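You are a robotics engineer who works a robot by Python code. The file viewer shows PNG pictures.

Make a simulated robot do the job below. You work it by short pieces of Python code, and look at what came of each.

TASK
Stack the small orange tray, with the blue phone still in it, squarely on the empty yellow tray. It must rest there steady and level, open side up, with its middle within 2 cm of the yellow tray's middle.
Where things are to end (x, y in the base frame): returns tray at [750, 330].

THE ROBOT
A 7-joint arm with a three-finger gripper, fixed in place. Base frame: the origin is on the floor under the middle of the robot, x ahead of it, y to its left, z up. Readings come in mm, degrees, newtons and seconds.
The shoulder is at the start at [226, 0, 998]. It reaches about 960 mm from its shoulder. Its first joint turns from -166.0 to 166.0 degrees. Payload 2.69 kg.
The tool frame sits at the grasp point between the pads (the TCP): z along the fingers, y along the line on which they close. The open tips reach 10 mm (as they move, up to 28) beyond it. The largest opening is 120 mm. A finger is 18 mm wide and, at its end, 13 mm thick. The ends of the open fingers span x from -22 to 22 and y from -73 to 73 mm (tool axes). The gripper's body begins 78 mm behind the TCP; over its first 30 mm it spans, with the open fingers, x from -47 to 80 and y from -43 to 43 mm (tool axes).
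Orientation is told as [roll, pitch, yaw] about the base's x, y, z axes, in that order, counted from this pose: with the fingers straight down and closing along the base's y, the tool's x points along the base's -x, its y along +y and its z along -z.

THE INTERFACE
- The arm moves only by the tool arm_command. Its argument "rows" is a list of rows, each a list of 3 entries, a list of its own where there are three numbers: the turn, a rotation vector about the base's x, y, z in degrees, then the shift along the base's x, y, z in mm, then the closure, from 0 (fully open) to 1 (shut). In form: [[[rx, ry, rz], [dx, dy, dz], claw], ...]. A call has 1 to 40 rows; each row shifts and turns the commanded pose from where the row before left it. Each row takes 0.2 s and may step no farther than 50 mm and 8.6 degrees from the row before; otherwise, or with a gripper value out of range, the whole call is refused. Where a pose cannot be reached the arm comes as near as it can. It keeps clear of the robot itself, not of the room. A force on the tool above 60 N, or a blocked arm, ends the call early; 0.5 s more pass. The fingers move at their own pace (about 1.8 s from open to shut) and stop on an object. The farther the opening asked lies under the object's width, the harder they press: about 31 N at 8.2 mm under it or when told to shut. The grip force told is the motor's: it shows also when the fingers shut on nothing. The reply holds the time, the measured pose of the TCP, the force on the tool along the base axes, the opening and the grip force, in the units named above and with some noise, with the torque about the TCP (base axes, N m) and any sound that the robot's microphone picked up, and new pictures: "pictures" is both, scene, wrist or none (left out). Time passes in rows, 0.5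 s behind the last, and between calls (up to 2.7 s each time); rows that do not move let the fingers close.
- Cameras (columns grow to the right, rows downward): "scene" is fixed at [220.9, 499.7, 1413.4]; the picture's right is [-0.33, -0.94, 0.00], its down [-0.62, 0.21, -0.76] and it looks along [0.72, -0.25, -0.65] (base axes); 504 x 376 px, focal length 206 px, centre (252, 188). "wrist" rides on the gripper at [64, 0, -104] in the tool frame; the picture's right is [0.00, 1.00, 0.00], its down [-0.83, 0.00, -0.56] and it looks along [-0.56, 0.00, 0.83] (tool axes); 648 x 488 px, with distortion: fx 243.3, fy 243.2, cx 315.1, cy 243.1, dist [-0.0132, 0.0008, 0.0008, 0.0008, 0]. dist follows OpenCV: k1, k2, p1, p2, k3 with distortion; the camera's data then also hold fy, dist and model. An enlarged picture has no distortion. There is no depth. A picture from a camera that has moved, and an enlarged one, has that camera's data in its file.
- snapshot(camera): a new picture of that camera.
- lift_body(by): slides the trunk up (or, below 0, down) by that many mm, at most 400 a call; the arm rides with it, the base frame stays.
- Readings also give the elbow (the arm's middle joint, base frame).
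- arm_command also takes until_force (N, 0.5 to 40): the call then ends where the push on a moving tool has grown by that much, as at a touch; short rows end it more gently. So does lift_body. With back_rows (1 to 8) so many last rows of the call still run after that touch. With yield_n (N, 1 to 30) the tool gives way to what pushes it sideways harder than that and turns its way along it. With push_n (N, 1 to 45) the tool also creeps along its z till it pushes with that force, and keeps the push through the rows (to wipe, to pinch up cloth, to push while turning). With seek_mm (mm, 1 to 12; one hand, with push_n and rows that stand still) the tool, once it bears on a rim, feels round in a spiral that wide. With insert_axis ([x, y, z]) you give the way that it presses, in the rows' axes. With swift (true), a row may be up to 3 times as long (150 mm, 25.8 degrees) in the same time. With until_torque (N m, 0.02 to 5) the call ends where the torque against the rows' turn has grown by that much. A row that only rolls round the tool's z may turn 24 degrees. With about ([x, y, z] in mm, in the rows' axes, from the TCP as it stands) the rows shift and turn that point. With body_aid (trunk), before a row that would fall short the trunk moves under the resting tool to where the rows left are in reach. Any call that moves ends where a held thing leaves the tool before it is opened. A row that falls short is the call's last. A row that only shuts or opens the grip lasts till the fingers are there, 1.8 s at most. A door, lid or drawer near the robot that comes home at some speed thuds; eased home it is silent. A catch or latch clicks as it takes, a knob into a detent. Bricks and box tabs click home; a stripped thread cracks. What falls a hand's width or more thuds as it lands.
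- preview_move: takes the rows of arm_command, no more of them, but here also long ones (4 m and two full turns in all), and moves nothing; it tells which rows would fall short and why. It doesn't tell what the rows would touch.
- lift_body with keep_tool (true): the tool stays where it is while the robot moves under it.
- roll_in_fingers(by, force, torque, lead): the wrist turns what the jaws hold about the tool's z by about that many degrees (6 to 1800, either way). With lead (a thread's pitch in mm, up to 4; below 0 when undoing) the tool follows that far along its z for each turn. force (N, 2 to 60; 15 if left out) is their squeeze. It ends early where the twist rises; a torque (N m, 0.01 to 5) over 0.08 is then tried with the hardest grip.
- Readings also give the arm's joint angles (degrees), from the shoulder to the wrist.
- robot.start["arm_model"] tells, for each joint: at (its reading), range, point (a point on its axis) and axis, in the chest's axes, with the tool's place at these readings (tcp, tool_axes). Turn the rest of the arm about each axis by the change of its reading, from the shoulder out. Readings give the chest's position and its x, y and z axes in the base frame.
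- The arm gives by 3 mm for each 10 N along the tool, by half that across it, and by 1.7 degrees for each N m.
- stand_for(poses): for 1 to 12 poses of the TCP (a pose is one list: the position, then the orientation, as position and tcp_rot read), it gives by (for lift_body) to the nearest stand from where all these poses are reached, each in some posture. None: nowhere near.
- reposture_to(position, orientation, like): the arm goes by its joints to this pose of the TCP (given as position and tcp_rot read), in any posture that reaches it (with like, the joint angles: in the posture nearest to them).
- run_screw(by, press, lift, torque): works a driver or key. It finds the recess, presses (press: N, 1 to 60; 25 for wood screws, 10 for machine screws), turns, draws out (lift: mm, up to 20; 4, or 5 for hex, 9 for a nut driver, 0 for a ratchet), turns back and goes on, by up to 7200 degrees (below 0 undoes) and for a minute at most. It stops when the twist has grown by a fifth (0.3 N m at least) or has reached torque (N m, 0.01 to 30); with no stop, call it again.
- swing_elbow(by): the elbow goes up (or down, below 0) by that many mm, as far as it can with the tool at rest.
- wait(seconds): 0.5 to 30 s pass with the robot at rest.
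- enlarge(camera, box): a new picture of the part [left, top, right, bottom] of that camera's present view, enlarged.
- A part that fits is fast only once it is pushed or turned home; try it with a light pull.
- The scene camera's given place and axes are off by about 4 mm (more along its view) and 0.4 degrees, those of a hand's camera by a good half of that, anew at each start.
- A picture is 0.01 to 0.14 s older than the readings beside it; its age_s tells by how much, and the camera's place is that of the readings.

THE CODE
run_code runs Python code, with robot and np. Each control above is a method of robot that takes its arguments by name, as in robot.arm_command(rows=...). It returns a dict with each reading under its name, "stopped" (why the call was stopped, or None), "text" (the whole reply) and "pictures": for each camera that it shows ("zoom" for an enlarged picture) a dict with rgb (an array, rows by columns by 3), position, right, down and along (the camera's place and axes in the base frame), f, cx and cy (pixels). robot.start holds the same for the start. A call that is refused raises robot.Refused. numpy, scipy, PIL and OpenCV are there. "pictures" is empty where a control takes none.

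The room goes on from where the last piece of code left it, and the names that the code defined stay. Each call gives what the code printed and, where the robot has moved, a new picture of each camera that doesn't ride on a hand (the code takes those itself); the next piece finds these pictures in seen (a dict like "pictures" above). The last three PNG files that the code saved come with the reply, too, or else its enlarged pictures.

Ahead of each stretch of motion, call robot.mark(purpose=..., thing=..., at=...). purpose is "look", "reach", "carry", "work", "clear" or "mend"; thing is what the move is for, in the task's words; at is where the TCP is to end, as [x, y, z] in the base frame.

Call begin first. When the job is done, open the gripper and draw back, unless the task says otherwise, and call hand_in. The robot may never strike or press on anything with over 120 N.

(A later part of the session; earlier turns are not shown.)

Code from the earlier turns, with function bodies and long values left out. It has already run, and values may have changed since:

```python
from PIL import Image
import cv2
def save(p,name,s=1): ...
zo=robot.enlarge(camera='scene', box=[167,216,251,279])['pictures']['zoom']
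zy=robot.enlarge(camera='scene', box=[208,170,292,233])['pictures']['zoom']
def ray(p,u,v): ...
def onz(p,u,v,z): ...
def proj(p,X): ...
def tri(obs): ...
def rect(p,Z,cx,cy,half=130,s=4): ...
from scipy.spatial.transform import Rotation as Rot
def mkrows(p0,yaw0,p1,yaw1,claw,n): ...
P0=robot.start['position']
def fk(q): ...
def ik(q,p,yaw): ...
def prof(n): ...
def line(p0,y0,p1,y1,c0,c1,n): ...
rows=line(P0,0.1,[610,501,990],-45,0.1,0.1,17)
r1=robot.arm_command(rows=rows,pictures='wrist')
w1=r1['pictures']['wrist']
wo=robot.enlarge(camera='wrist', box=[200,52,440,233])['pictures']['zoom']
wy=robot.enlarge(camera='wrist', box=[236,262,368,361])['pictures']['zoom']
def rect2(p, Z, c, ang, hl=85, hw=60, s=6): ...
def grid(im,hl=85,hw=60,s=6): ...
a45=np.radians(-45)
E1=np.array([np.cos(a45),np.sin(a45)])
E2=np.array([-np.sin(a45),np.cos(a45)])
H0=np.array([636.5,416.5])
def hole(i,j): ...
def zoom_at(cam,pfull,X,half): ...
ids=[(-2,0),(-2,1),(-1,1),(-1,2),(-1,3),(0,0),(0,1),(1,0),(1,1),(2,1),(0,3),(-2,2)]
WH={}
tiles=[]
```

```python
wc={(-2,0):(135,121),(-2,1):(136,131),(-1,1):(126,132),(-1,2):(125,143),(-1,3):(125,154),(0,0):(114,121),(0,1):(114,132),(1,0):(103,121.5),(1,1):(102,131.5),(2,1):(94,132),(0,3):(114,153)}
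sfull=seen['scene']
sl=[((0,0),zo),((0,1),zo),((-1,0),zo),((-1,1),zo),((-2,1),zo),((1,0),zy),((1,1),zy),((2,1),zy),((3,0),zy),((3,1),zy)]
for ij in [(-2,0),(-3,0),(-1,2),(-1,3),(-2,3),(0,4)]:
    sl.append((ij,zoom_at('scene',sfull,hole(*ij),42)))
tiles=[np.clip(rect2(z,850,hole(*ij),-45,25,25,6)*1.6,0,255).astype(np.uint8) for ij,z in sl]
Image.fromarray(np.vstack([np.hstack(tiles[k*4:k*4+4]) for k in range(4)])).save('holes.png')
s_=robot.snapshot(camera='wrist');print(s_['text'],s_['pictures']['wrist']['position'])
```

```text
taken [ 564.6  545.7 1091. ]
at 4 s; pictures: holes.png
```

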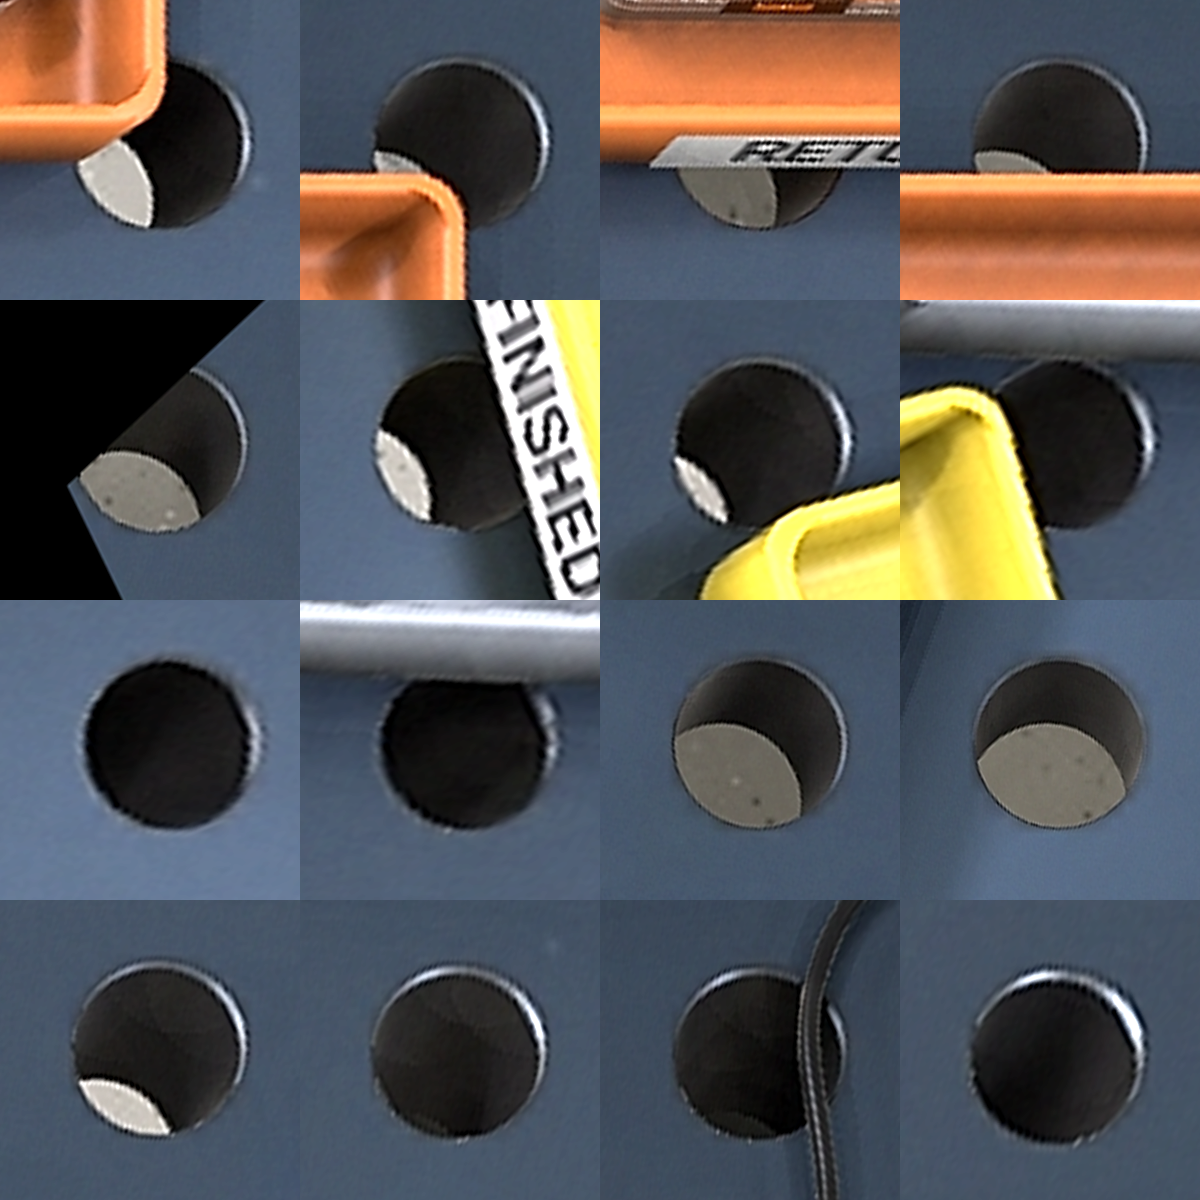

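```python
from scipy.optimize import least_squares
sc=[(165,143),(163,143.5),(162,143.5),(161,144.5),(161,145.5),(165,142.5),(165,142.5),(167,143),(172,142),(168,143),(161,143),(160,142),(160,147),(160,151),(161,152),(159,155.5)]
def tile2X(ij,c): 
    h=hole(*ij);return np.r_[h[:2]+(c[0]-150)/6*E1+(150-c[1])/6*E2,850]
def adj(p,x):
    q=dict(p);R=Rot.from_rotvec(np.radians(x[3:6])).as_matrix()
    q['position']=np.array(p['position'])+x[:3]
    for k in ('right','down','along'): q[k]=R@np.array(p[k])
    return q
def reg(o,obs,sp=6,sa=0.6):
    def f(x):
        R=Rot.from_rotvec(np.radians(x[3:])).as_matrix();r=[]
        for ij,X in obs:
            d=R@(X-o);oo=o+x[:3];Y=oo+d*(850-oo[2])/d[2];r+=list((Y-hole(*ij))[:2]/0.25)
        return np.r_[r,x[:3]/sp,x[3:]/sa]
    s=least_squares(f,np.zeros(6));print(s.x,'rms',np.sqrt(np.mean(s.fun[:-6]**2))*0.25);return s.x
xs=reg(np.array(zo['position']),[(ij,tile2X(ij,c)) for (ij,_),c in zip(sl,sc)])
xw=reg(np.array(wo['position']),[(ij,tile2X(ij,c)) for ij,c in wc.items()])
zoA,zyA,woA,wyA=adj(zo,xs),adj(zy,xs),adj(wo,xw),adj(wy,xw)
Image.fromarray(np.vstack([grid(rect2(p_,868,[608,501],-45)) for p_ in (woA,zoA)])).save('ro.png')
Image.fromarray(np.vstack([grid(rect2(p_,868,[752,327],60.5)) for p_ in (wyA,zyA)])).save('ry.png')
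```

```text
[-3.09 -3.25 -0.96  0.35 -0.1   0.07] rms 0.10453793777578273
[-0.39 -5.57  4.5   0.02  0.02  0.01] rms 0.0912493915809886
at 4 s; pictures: ro.png, ry.png
```

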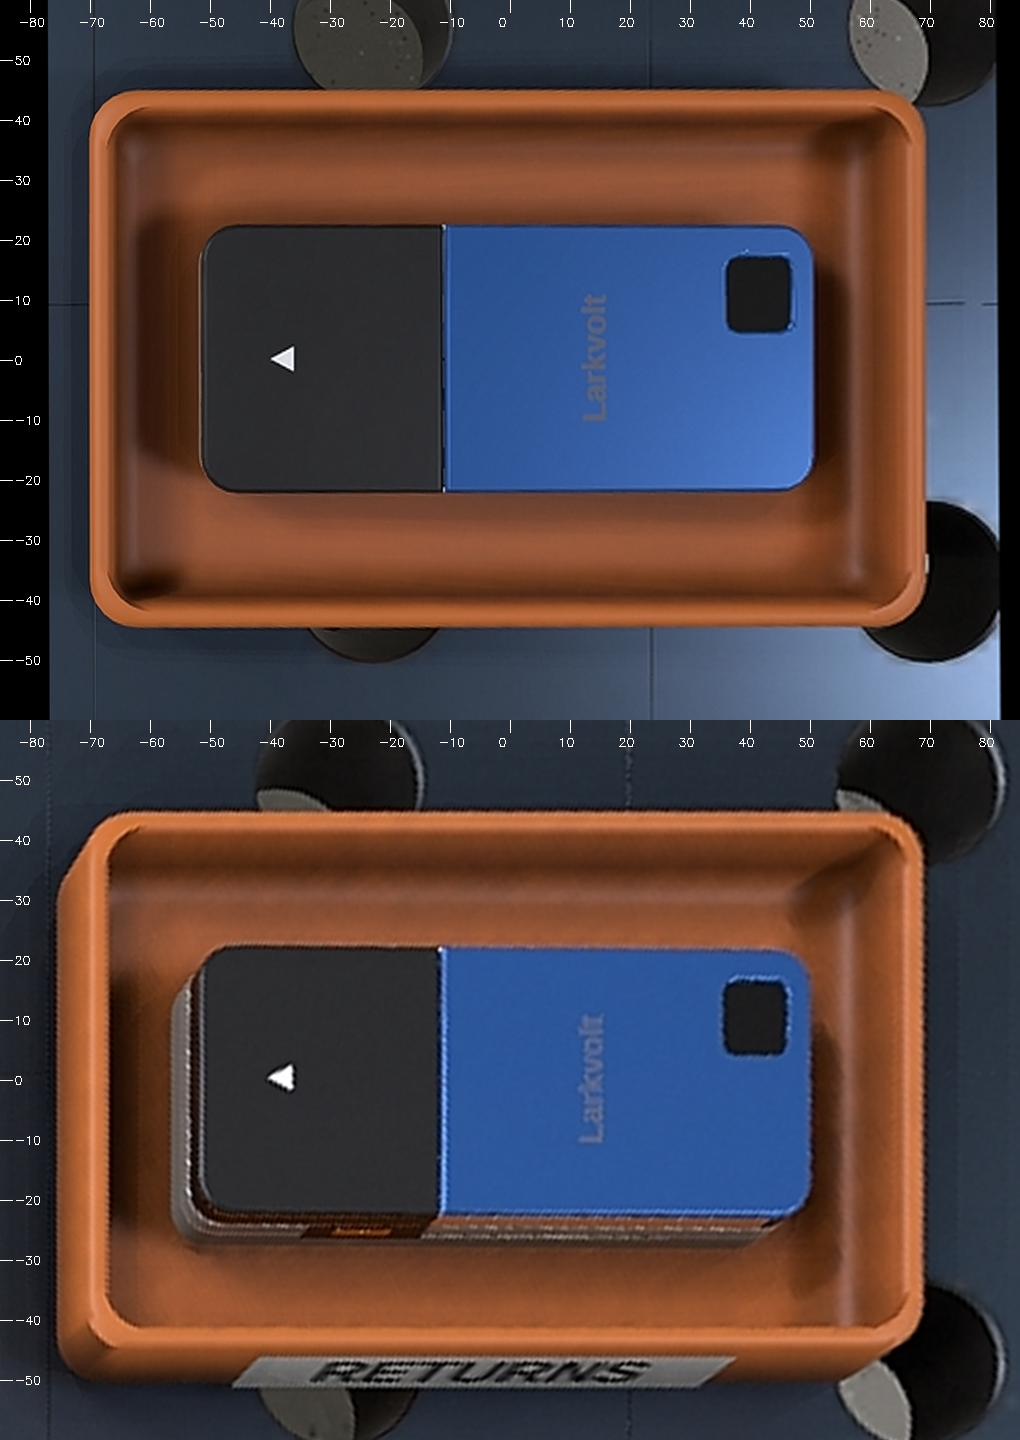

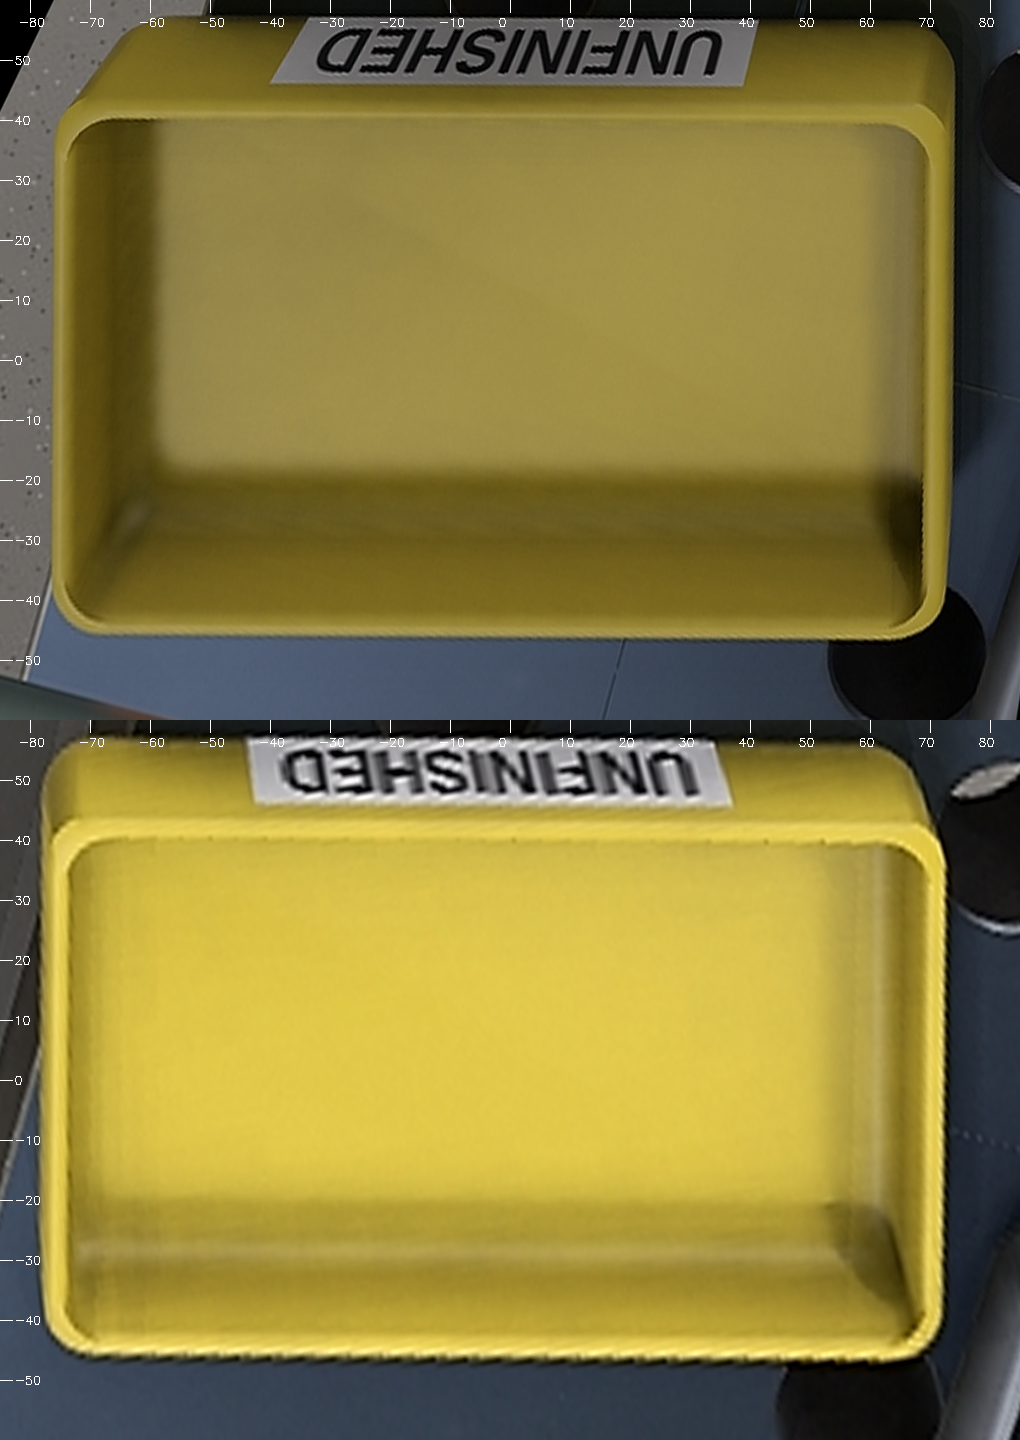

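```python
def path(dxy,dz,dyaw,claw,n,frac=0.65):
    s=prof(n); m=max(2,int(round(n*frac))); sx=np.r_[prof(m),np.ones(n-m)]
    return [[[0,0,float(dyaw*(sx[i+1]-sx[i]))],[float(dxy[0]*(sx[i+1]-sx[i])),float(dxy[1]*(sx[i+1]-sx[i])),float(dz*(s[i+1]-s[i]))],claw] for i in range(n)]
rows=path((-0.2,7.6),-115,0.15,0.1,8)
robot.mark(purpose='reach',thing='small orange tray',at=[610,509,875])
r2=robot.arm_command(rows=rows,pictures='wrist')
print(r2['text'])
w2=r2['pictures']['wrist'];save(w2,'w2.png',1.5)
print({k:v for k,v in w2.items() if k!='rgb'})
```

```text
t: 5.8
position: [610.3, 508.6, 874.9]
tcp_rot: [-0.3, 0.0, -45.2]
ft_force: [-0.1, -1.0, 0.5]
wrist_torque: [0.0, -0.04, -0.06]
width: 108.0
gripper_force: 0.1
joint angles: [-85.2, 96.7, 82.1, 64.1, -92.7, -100.2, 65.5]
elbow: [289.0, 355.7, 1045.4]
joints allow a turn about the tool's z of: [100.0, -240.0]
trunk travel left (down, up): [-575.0, 38.0]
chest position: [126.2, -0.2, 998.7]
chest axes: [[1.0, 0.0, 0.0], [0.0, 1.0, 0.0], [0.0, 0.0, 1.0]]
{'position': array([565.9, 554. , 979.2]), 'right': array([ 0.7 ,  0.71, -0.  ]), 'down': array([ 0.59, -0.58,  0.56]), 'along': array([ 0.39, -0.39, -0.83]), 'f': 243.3, 'cx': 315.1, 'cy': 243.1, 'fy': 243.2, 'dist': array([-0.01,  0.  ,  0.  ,  0.  ,  0.  ]), 'model': 'radial', 'age_s': 0.034}
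at 6 s; pictures: scene, w2.png
```

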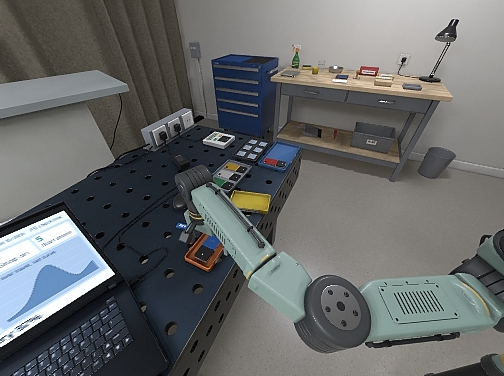

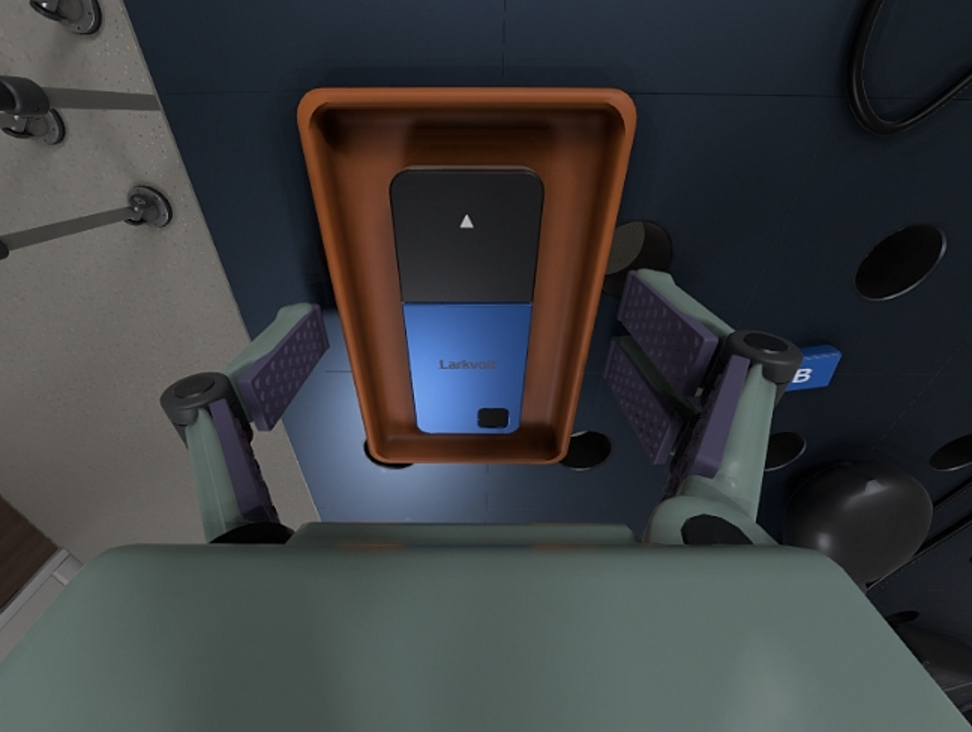

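```python
def edges_orange(p,Z,c,ang,s=8):
    im=rect2(p,Z,c,ang,85,60,s).astype(float)
    sc_=cv2.GaussianBlur(im[...,0]-im[...,2],(0,0),1.0)
    out={}
    def cross(prof_):  # from outside to inside: steepest rise in first orange run
        i0=np.argmax(prof_>30); g=np.gradient(prof_); lo=max(i0-8,1); i=lo+np.argmax(g[lo:i0+8])
        return i+0.5*(g[i-1]-g[i+1])/(g[i-1]-2*g[i]+g[i+1]+1e-9)
    H,W=sc_.shape;pts=[]
    for u in range(-55,56,5):
        col=sc_[:,int((u+85)*s)]
        pts.append(('v+',u,60-cross(col)/s)); pts.append(('v-',u,60-(H-1-cross(col[::-1]))/s))
    for v in range(-30,31,5):
        row=sc_[int((60-v)*s)]
        pts.append(('u-',-85+cross(row)/s,v)); pts.append(('u+',-85+(W-1-cross(row[::-1]))/s,v))
    for k in ('v+','v-','u+','u-'):
        a=np.array([(x,y) for kk,x,y in pts if kk==k])
        if k[0]=='u': a=a[:,::-1]
        m=np.polyfit(a[:,0],a[:,1],1)
        for _ in range(3):
            res=abs(np.polyval(m,a[:,0])-a[:,1]);ok=res<=max(np.median(res)*2.5,0.1);m=np.polyfit(a[ok,0],a[ok,1],1)
        out[k]=(round(m[1],2),round(np.degrees(m[0]),2),round(np.median(res),2))
    return out
print('ref',edges_orange(woA,868,[607.8,501.4],-45))
wo2=robot.enlarge(camera='wrist', box=[130,45,495,320])['pictures']['zoom']
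def cam_in_T(p,pos):
    q=dict(p);q['position']=np.array(pos,float);return q
C2=np.array([564.21,540.13,1095.5])+[-0.2,7.6,-115]
print(edges_orange(cam_in_T(wo2,C2),868,[607.8,501.4],-45))
Image.fromarray(grid(rect2(cam_in_T(wo2,C2),868,[607.8,501.4],-45))).save('ro.png')
```

```text
ref {'v+': (np.float64(44.91), np.float64(0.05), np.float64(0.02)), 'v-': (np.float64(-44.54), np.float64(0.09), np.float64(0.01)), 'u+': (np.float64(69.64), np.float64(-0.28), np.float64(0.04)), 'u-': (np.float64(-69.74), np.float64(-0.07), np.float64(0.01))}
{'v+': (np.float64(43.54), np.float64(-0.01), np.float64(0.02)), 'v-': (np.float64(-44.04), np.float64(0.05), np.float64(0.02)), 'u+': (np.float64(65.96), np.float64(0.03), np.float64(0.11)), 'u-': (np.float64(-70.87), np.float64(-0.02), np.float64(0.01))}
at 6 s; pictures: ro.png
```

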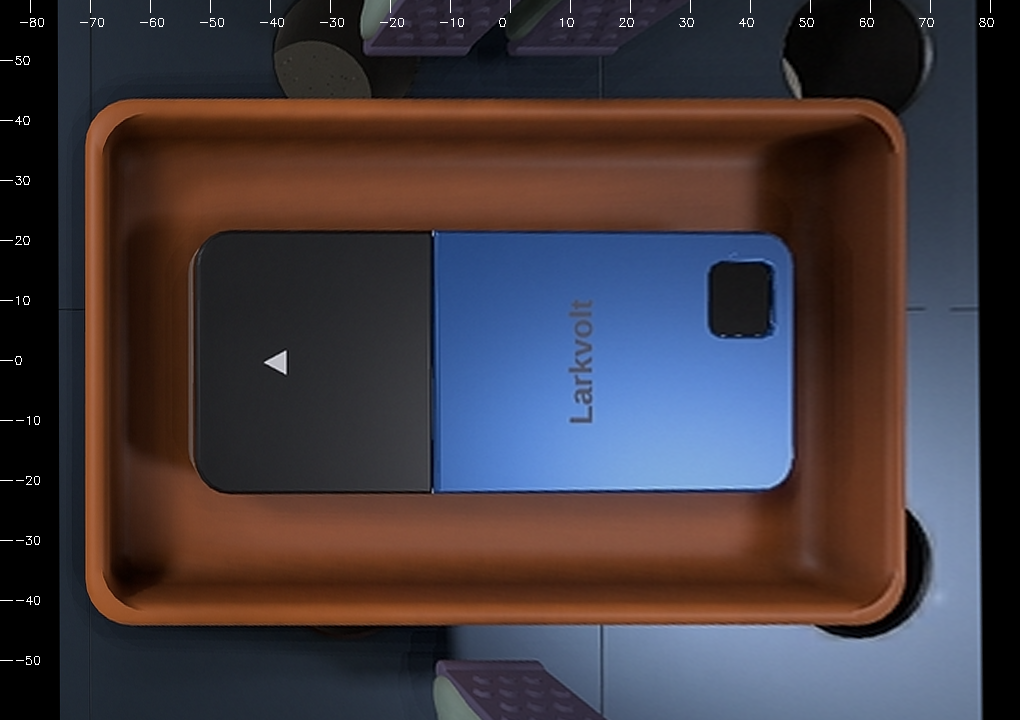

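```python
robot.mark(purpose='reach',thing='small orange tray',at=[610,509,872.5])
r3=robot.arm_command(rows=[[[0,0,0],[0,0,-2.5],0.18],[[0,0,0],[0,0,0],0.33],[[0,0,0],[0,0,0],0.33]],pictures='wrist')
print(r3['text'])
w3=r3['pictures']['wrist'];save(w3,'w3.png',1.5)
wo3=robot.enlarge(camera='wrist', box=[130,45,495,320])['pictures']['zoom'];save(wo3,'wo3.png',1.5)
print(w3['position'])
print(edges_orange(cam_in_T(wo3,C2),868,[607.8,501.4],-45))
```

```text
t: 6.9
position: [610.0, 509.0, 872.3]
tcp_rot: [-0.3, 0.0, -45.2]
ft_force: [0.5, 0.4, 0.3]
mean force: [0.29, 0.03, 0.53]
wrist_torque: [-0.09, 0.06, -0.02]
width: 89.8
gripper_force: 29.9
joint angles: [-85.2, 96.4, 82.1, 64.2, -92.6, -100.1, 65.4]
elbow: [290.1, 354.6, 1045.4]
joints allow a turn about the tool's z of: [100.0, -240.0]
trunk travel left (down, up): [-575.0, 38.0]
chest position: [126.2, -0.2, 998.7]
chest axes: [[1.0, 0.0, 0.0], [0.0, 1.0, 0.0], [0.0, 0.0, 1.0]]
[566.  554.9 976. ]
{'v+': (np.float64(44.56), np.float64(0.04), np.float64(0.04)), 'v-': (np.float64(-44.86), np.float64(0.0), np.float64(0.01)), 'u+': (np.float64(69.16), np.float64(-0.08), np.float64(0.11)), 'u-': (np.float64(-70.72), np.float64(-0.02), np.float64(0.01))}
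at 7 s; pictures: scene, w3.png, wo3.png
```

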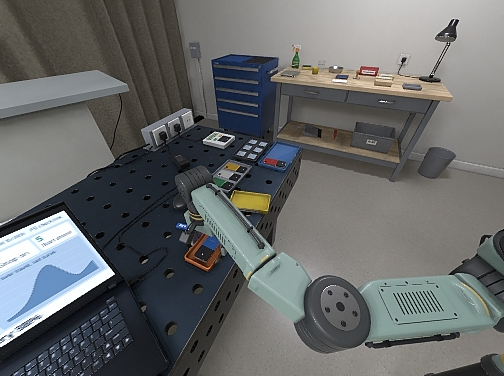

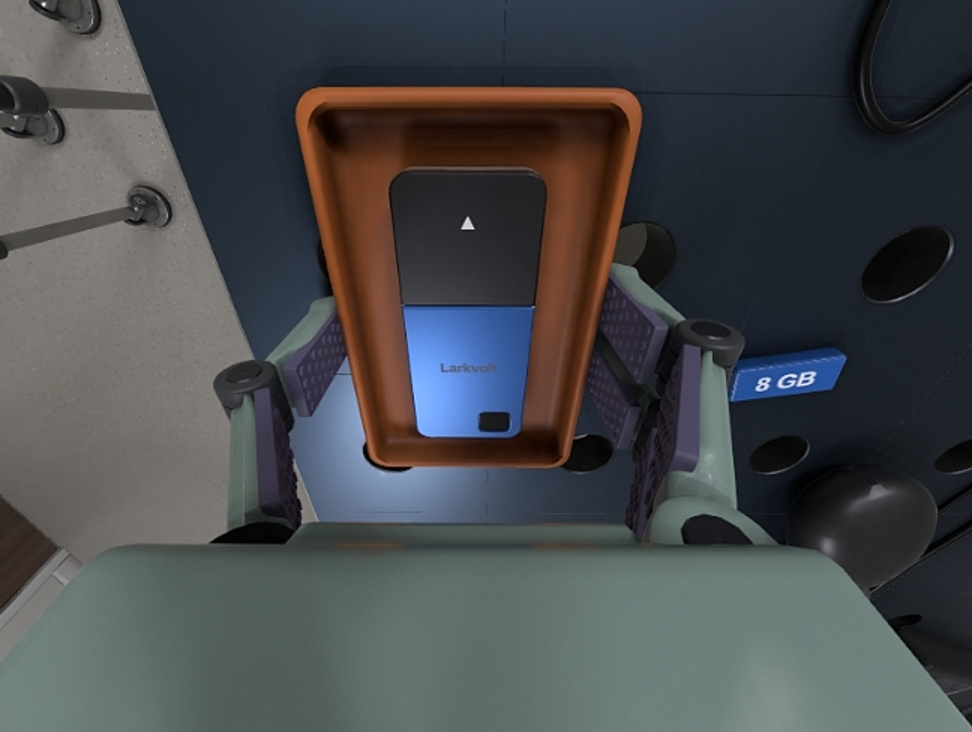

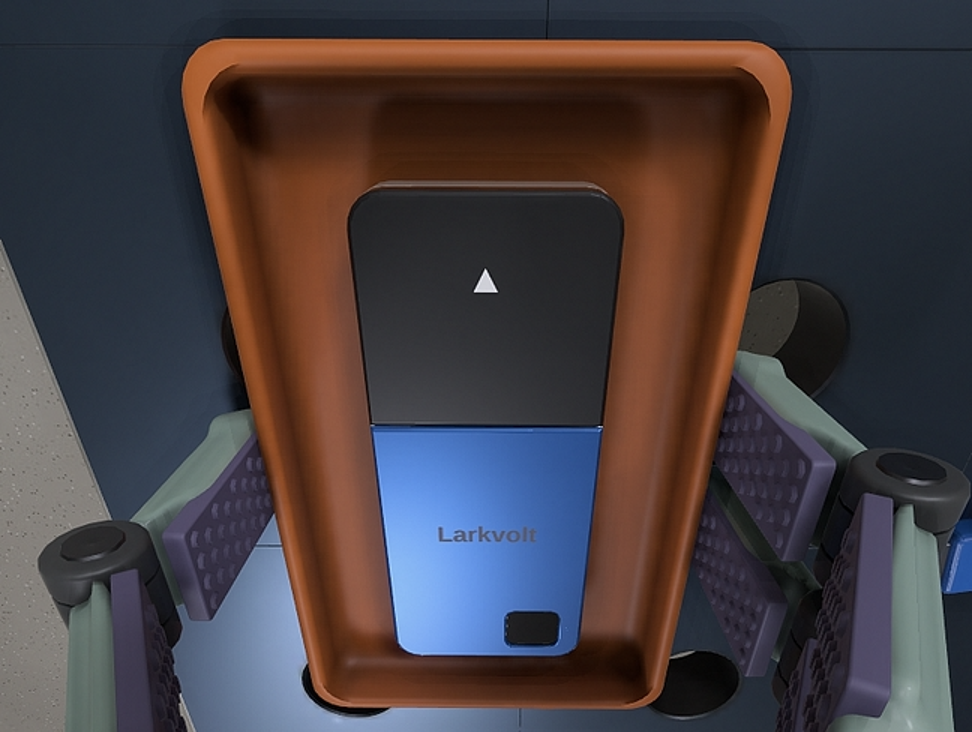

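```python
n=20
sx=np.r_[0,0,prof(16),1,1]
zs=np.array([0,5,15,28,40,49,55,59,60,60,60,60,60,59,57,53,48,42,36,32,30.])
assert len(sx)==len(zs)==n+1
D=np.array([144.9,-174.3]);dy=-74.9
rows=[[[0,0,float(dy*(sx[i+1]-sx[i]))],[float(D[0]*(sx[i+1]-sx[i])),float(D[1]*(sx[i+1]-sx[i])),float(zs[i+1]-zs[i])],0.33] for i in range(n)]
print(max(abs(r[0][2]) for r in rows), robot.preview_move(rows=rows)['text'])
robot.mark(purpose='carry',thing='small orange tray',at=[755,334.5,902.5])
r4=robot.arm_command(rows=rows,pictures='wrist')
print(r4['text'])
w4=r4['pictures']['wrist'];save(w4,'w4.png',1.5)
print(w4['position'])
z4=robot.enlarge(camera='scene', box=[208,165,292,228])['pictures']['zoom'];save(z4,'z4.png',2)
```

```text
5.761538461538467 every row is in reach
t: 11.4
position: [754.8, 334.8, 901.9]
tcp_rot: [0.0, 0.0, -119.8]
ft_force: [-1.0, -0.3, -0.8]
wrist_torque: [0.04, 0.01, -0.02]
width: 89.8
gripper_force: 29.4
joint angles: [-65.9, 98.6, 80.1, 66.6, -94.0, -102.5, 118.0]
elbow: [400.7, 309.2, 1057.3]
joints allow a turn about the tool's z of: [50.0, -290.0]
trunk travel left (down, up): [-575.0, 38.0]
chest position: [125.7, -0.6, 997.2]
chest axes: [[1.0, 0.0, 0.0], [0.0, 1.0, 0.0], [0.0, 0.0, 1.0]]
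[ 787.8  388.3 1005.7]
at 11 s; pictures: scene, w4.png, z4.png
```

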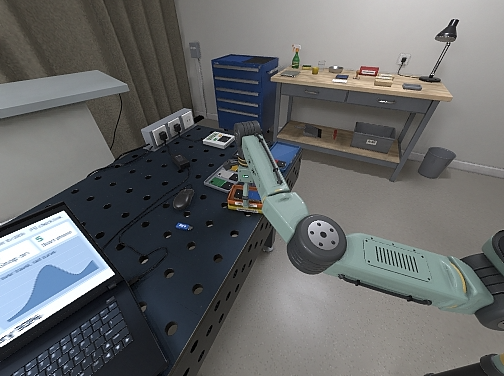

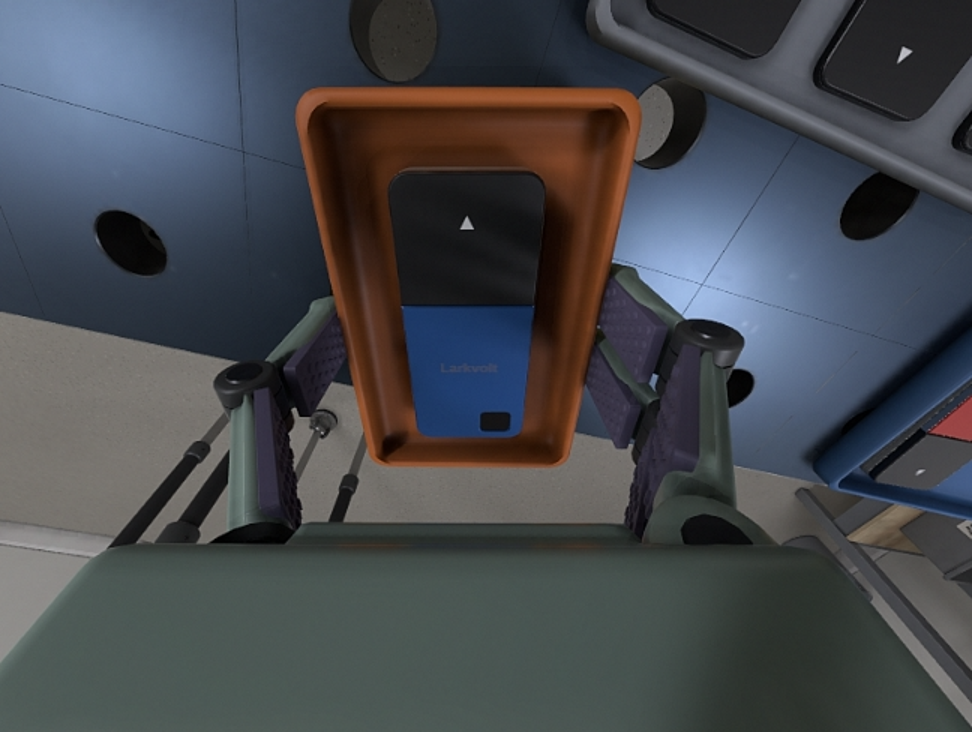

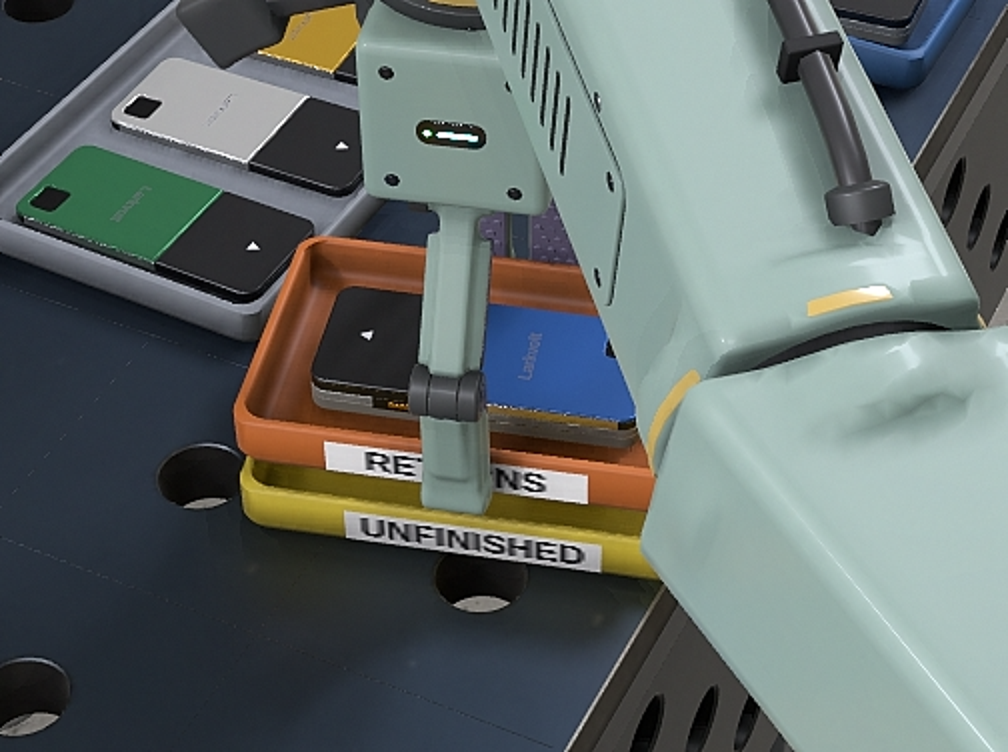

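```python
off=np.array([-1.5,-7.0,3.0])
w4g=adj(w4,np.r_[off,0,0,0])
ids4=[(1,1),(2,1),(1,0),(3,1),(3,0)]
Z4={};tiles=[]
for ij in ids4:
    z=zoom_at('wrist',w4g,hole(*ij),60);Z4[ij]=z
    tiles.append(np.clip(rect2(adj(z,np.r_[off,0,0,0]),850,hole(*ij),-45,20,20,10)*1.5,0,255).astype(np.uint8))
tiles.append(np.zeros_like(tiles[0]))
Image.fromarray(np.vstack([np.hstack(tiles[k*3:k*3+3]) for k in range(2)])).save('holes.png')
wo4=robot.enlarge(camera='wrist', box=[130,45,495,320])['pictures']['zoom']
print(wo4['position'],np.array([wo4['right'],wo4['down'],wo4['along']])*100)
save(wo4,'wo4.png',1.0)
```

```text
[ 787.8  388.3 1005.7] [[ 86.99 -49.33  -0.  ]
 [-40.96 -72.23  55.74]
 [-27.49 -48.49 -83.03]]
at 11 s; pictures: holes.png, wo4.png
```

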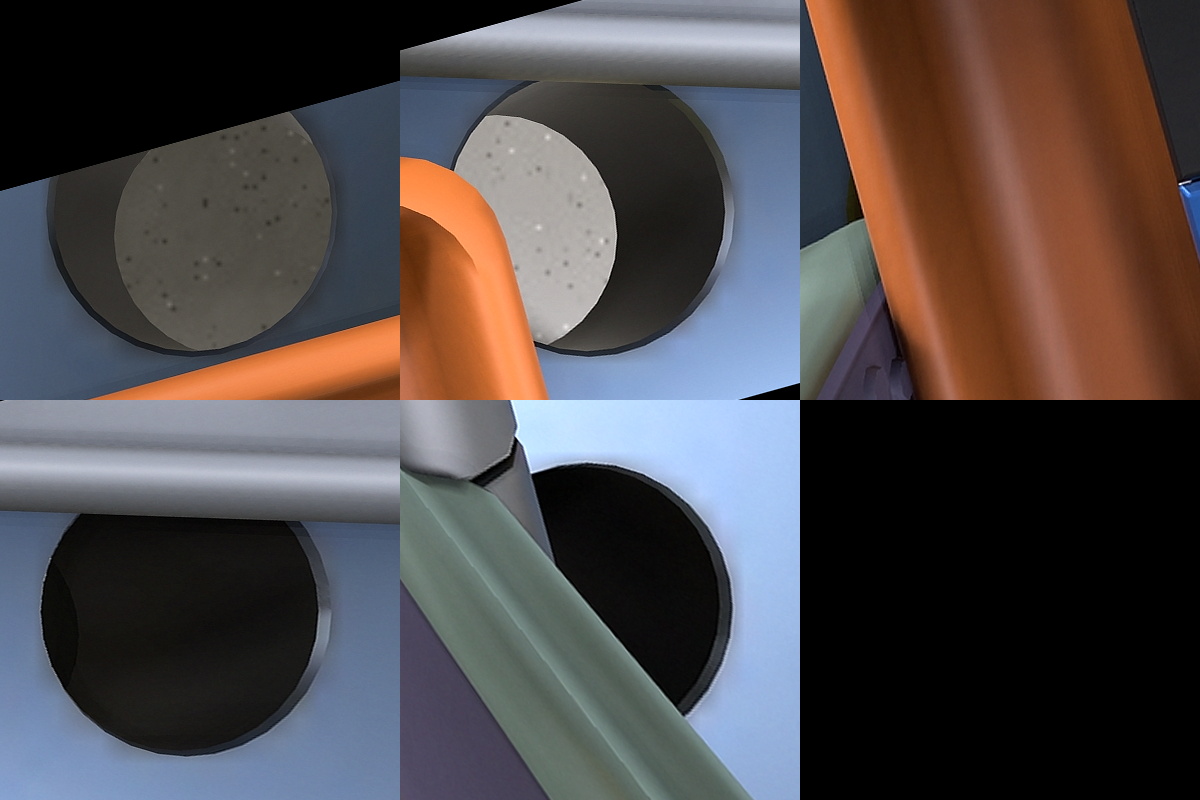

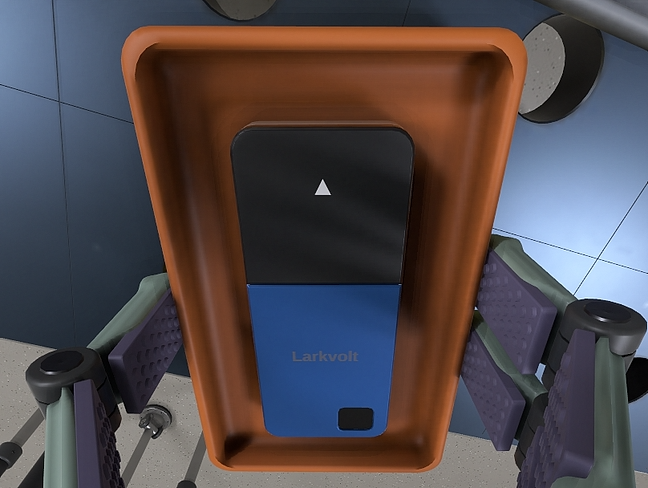

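```python
offx=np.r_[off,0,0,0]
z00=adj(zoom_at('wrist',w4g,hole(0,0),60),offx)
t00=np.clip(rect2(z00,850,hole(0,0),-45,20,20,10)*2.0,0,255).astype(np.uint8)
Image.fromarray(t00).save('h00.png')
c4={(1,1):(193,211),(2,1):(190,211),(3,1):(186,211),(3,0):(187,207.5)}
def t2X(ij,c): return np.r_[hole(*ij)[:2]+(c[0]-200)/10*E1+(200-c[1])/10*E2,850]
x4=reg(w4g['position'],[(ij,t2X(ij,c)) for ij,c in c4.items()],6,0.15)
wo4A=adj(adj(wo4,offx),x4);print(wo4A['position'])
Zr=wo4A['position'][2]-112.4
YC=np.array([752.15,324.6]);YA=60.1
print(Zr,edges_orange(wo4A,Zr,YC,YA))
z4A=adj(z4,xs)
Image.fromarray(np.vstack([grid(rect2(z4A,Zr,YC,YA)),grid(rect2(wo4A,Zr,YC,YA))])).save('ro.png')
Image.fromarray(np.vstack([grid(rect2(p_,868,YC,YA)) for p_ in (wyA,zyA)])).save('ry.png')
```

```text
[ 1.24  0.17  0.51  0.   -0.02 -0.01] rms 0.01722288213781214
[ 787.54  381.47 1009.21]
896.811739953597 {'v+': (np.float64(43.2), np.float64(0.17), np.float64(0.01)), 'v-': (np.float64(-46.03), np.float64(0.13), np.float64(0.05)), 'u+': (np.float64(74.14), np.float64(-0.12), np.float64(0.0)), 'u-': (np.float64(-65.18), np.float64(0.43), np.float64(0.07))}
at 11 s; pictures: h00.png, ro.png, ry.png
```

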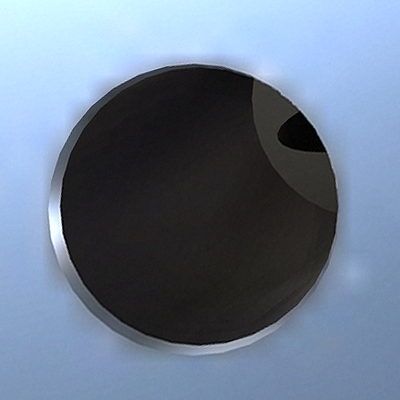

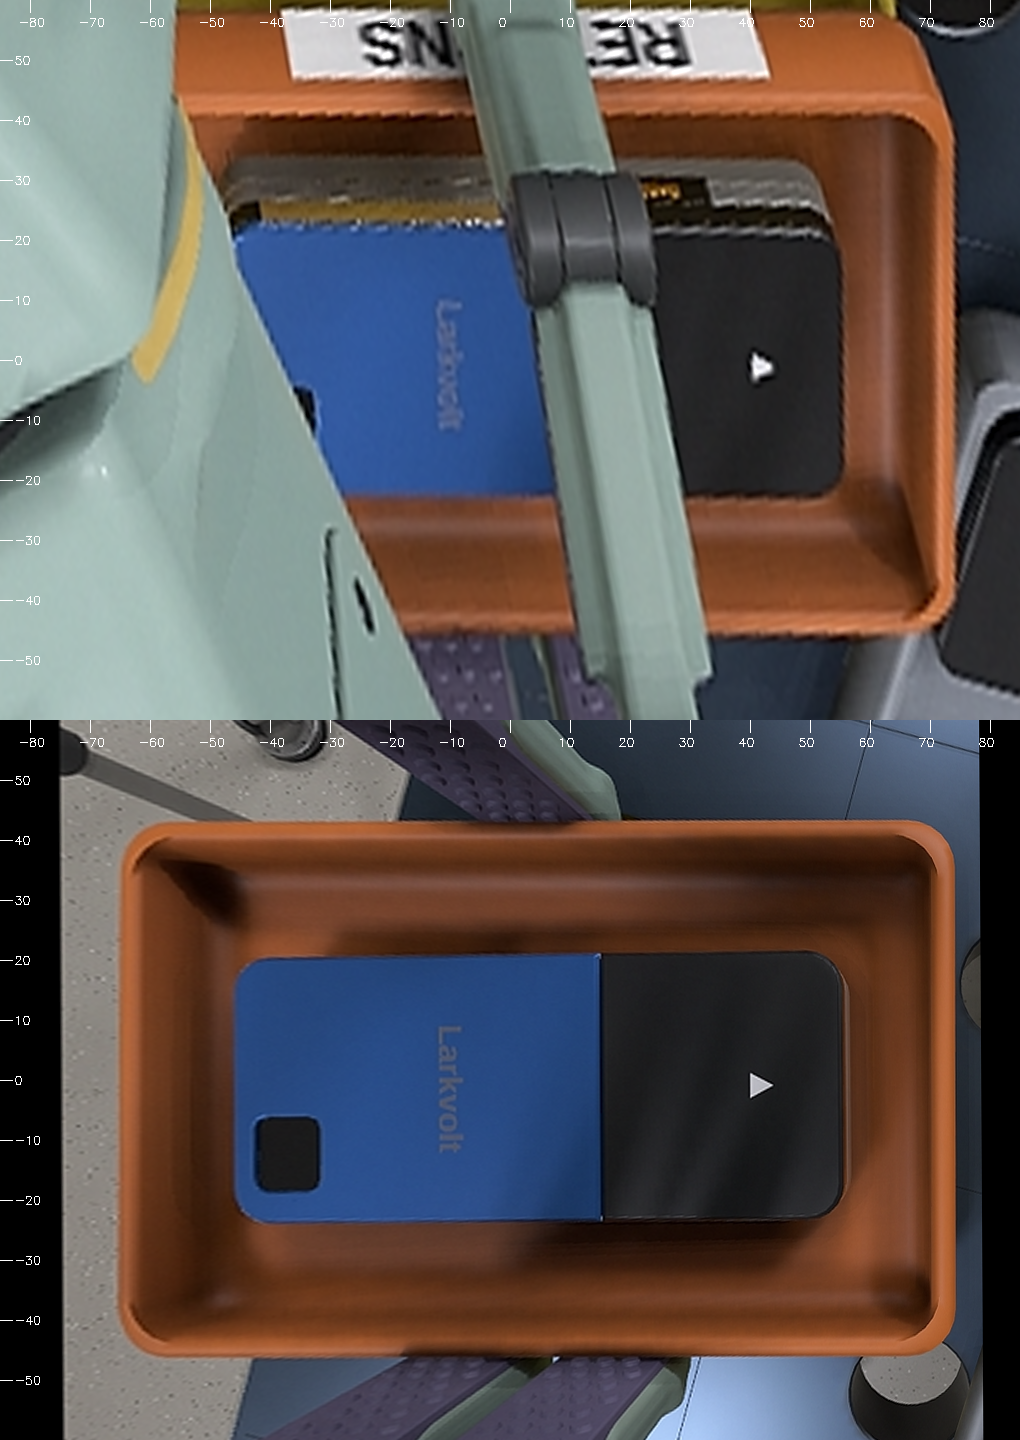

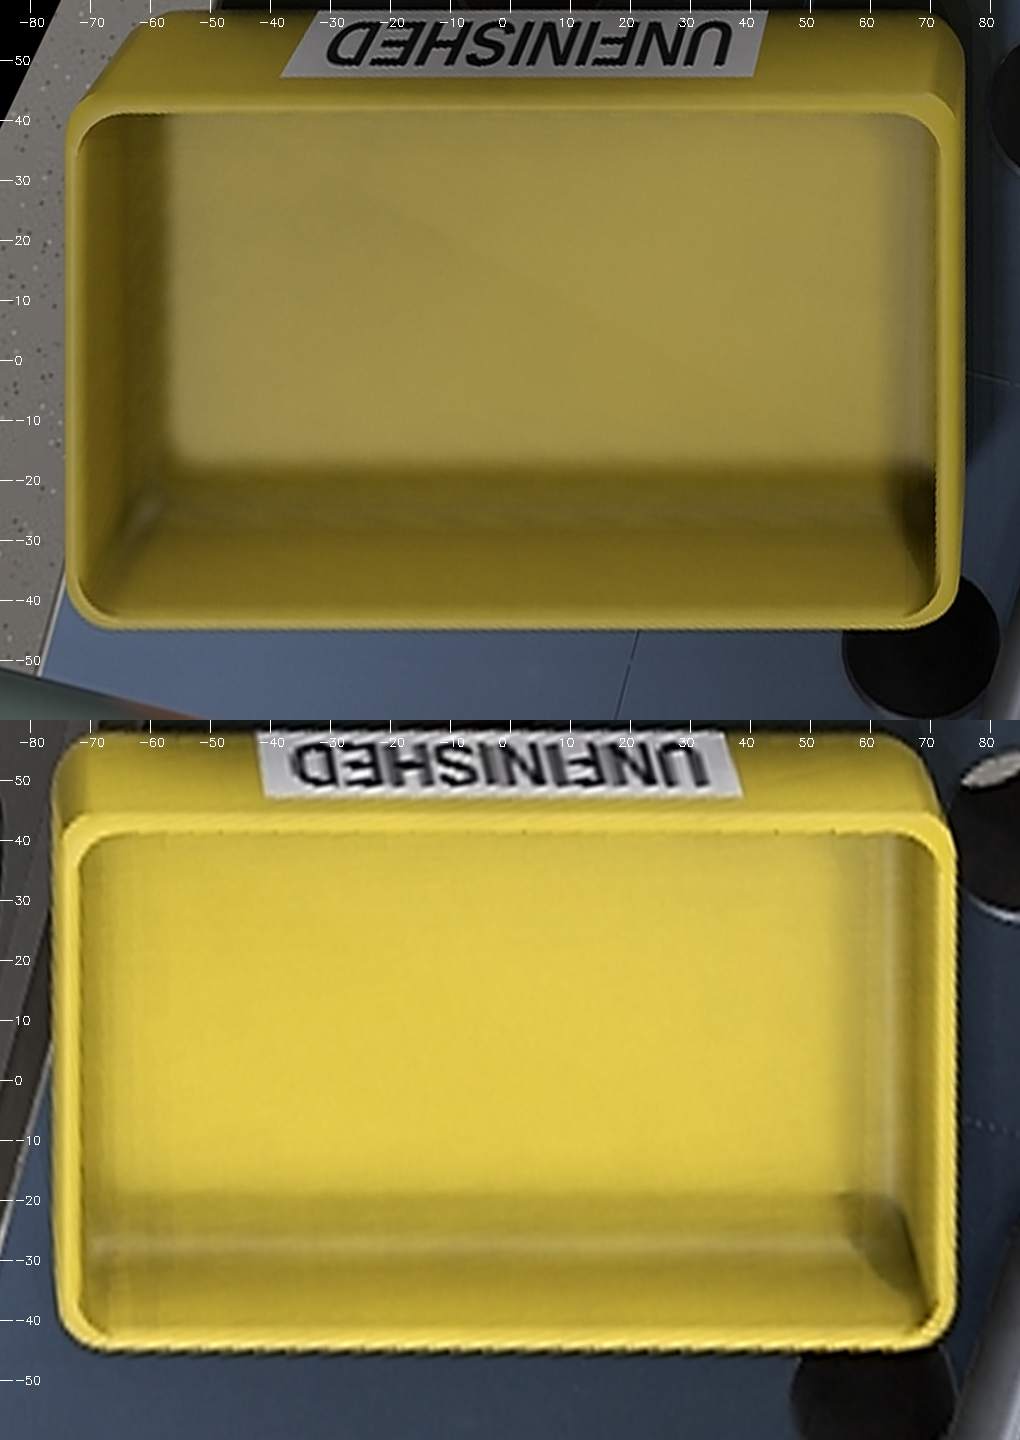

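```python
rows=[[[0,0,-0.08],[-0.55,0.3,-3],0.33],[[0,0,-0.07],[-0.45,0.25,-3],0.33],[[0,0,0],[0,0,-2.2],0.33]]+[[[0,0,0],[0,0,-1.1],0.33] for _ in range(4)]
robot.mark(purpose='carry',thing='small orange tray',at=[754,335,890.5])
r5=robot.arm_command(rows=rows,until_force=3,pictures='wrist')
print(r5['text'])
w5=r5['pictures']['wrist'];save(w5,'w5.png',1.5)
print(w5['position'])
z5=robot.enlarge(camera='scene', box=[208,165,292,228])['pictures']['zoom'];save(z5,'z5.png',2)
```

```text
t: 13.6
position: [753.0, 335.2, 890.8]
tcp_rot: [-0.1, -0.1, -119.8]
ft_force: [0.1, -0.7, -1.2]
wrist_torque: [-0.03, 0.07, 0.0]
width: 89.8
gripper_force: 29.6
joint angles: [-66.5, 97.5, 80.3, 67.7, -93.4, -102.0, 117.6]
elbow: [399.5, 315.5, 1051.8]
joints allow a turn about the tool's z of: [50.0, -290.0]
trunk travel left (down, up): [-575.0, 38.0]
chest position: [125.7, -0.6, 997.2]
chest axes: [[1.0, 0.0, 0.0], [0.0, 1.0, 0.0], [0.0, 0.0, 1.0]]
stopped in row 7: the force on the tool changed by as much as was asked; the commanded pose now lies on the row's line, as far along as the tool got
[785.3 390.5 994.5]
at 14 s; pictures: scene, w5.png, z5.png
```

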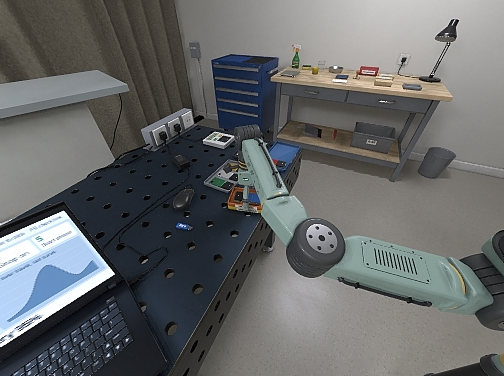

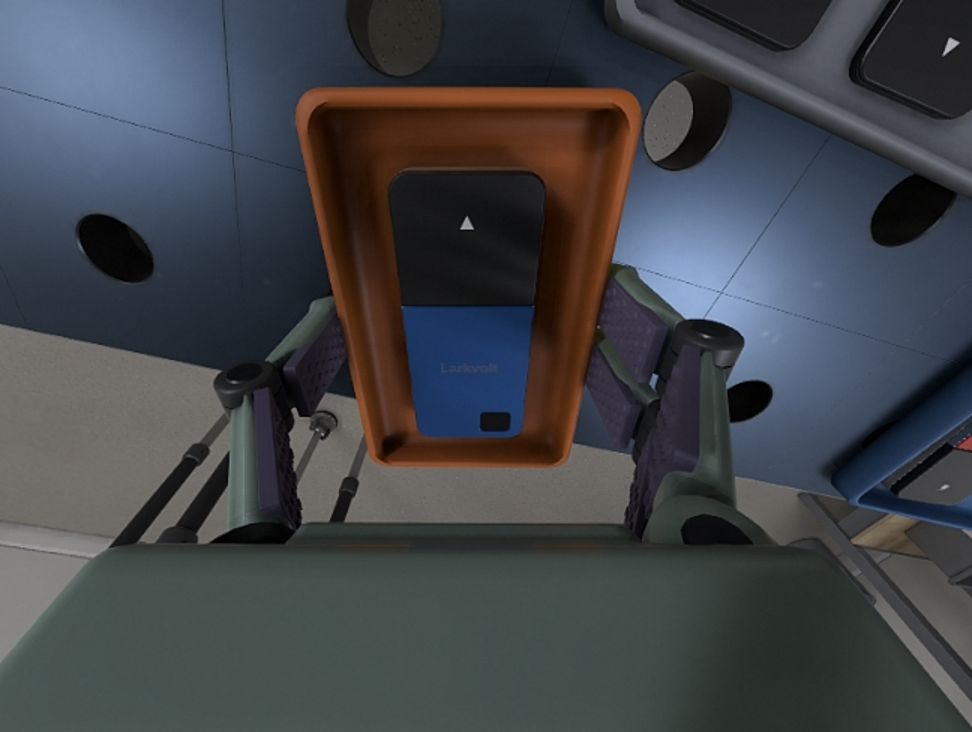

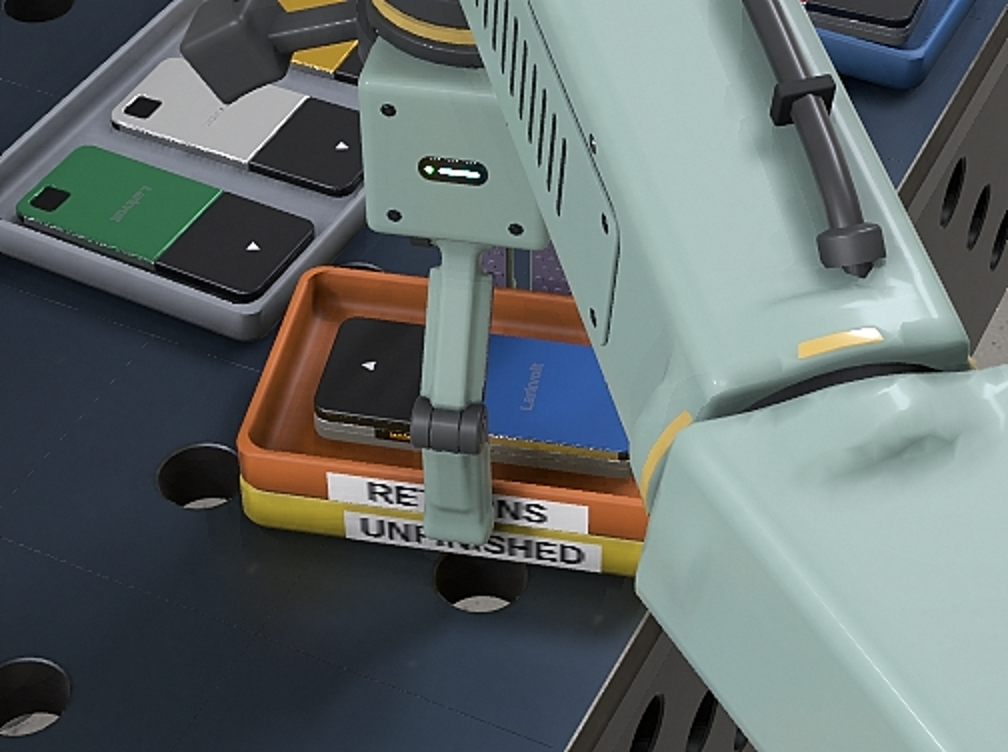

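```python
def fit_hole(z,ij,guess=(200,200)):
    im=cv2.GaussianBlur(rect2(z,850,hole(*ij),-45,20,20,10).astype(np.float32),(0,0),1.0)
    return im
off5=np.array([0.5,-7.5,3.5,0,0,0])
w5g=adj(w5,off5);tiles=[]
ids5=[(0,0),(1,1),(2,1),(3,1),(3,0)]
for ij in ids5:
    z=adj(zoom_at('wrist',w5g,hole(*ij),60),off5)
    tiles.append(np.clip(rect2(z,850,hole(*ij),-45,20,20,10)*1.5,0,255).astype(np.uint8))
tiles.append(np.zeros_like(tiles[0]))
Image.fromarray(np.vstack([np.hstack(tiles[k*3:k*3+3]) for k in range(2)])).save('holes.png')
wo5=adj(robot.enlarge(camera='wrist', box=[130,45,495,320])['pictures']['zoom'],off5)
Image.fromarray(grid(rect2(adj(z5,xs),886,YC,YA))).save('ro.png')
```

```text
at 14 s; pictures: holes.png, ro.png
```

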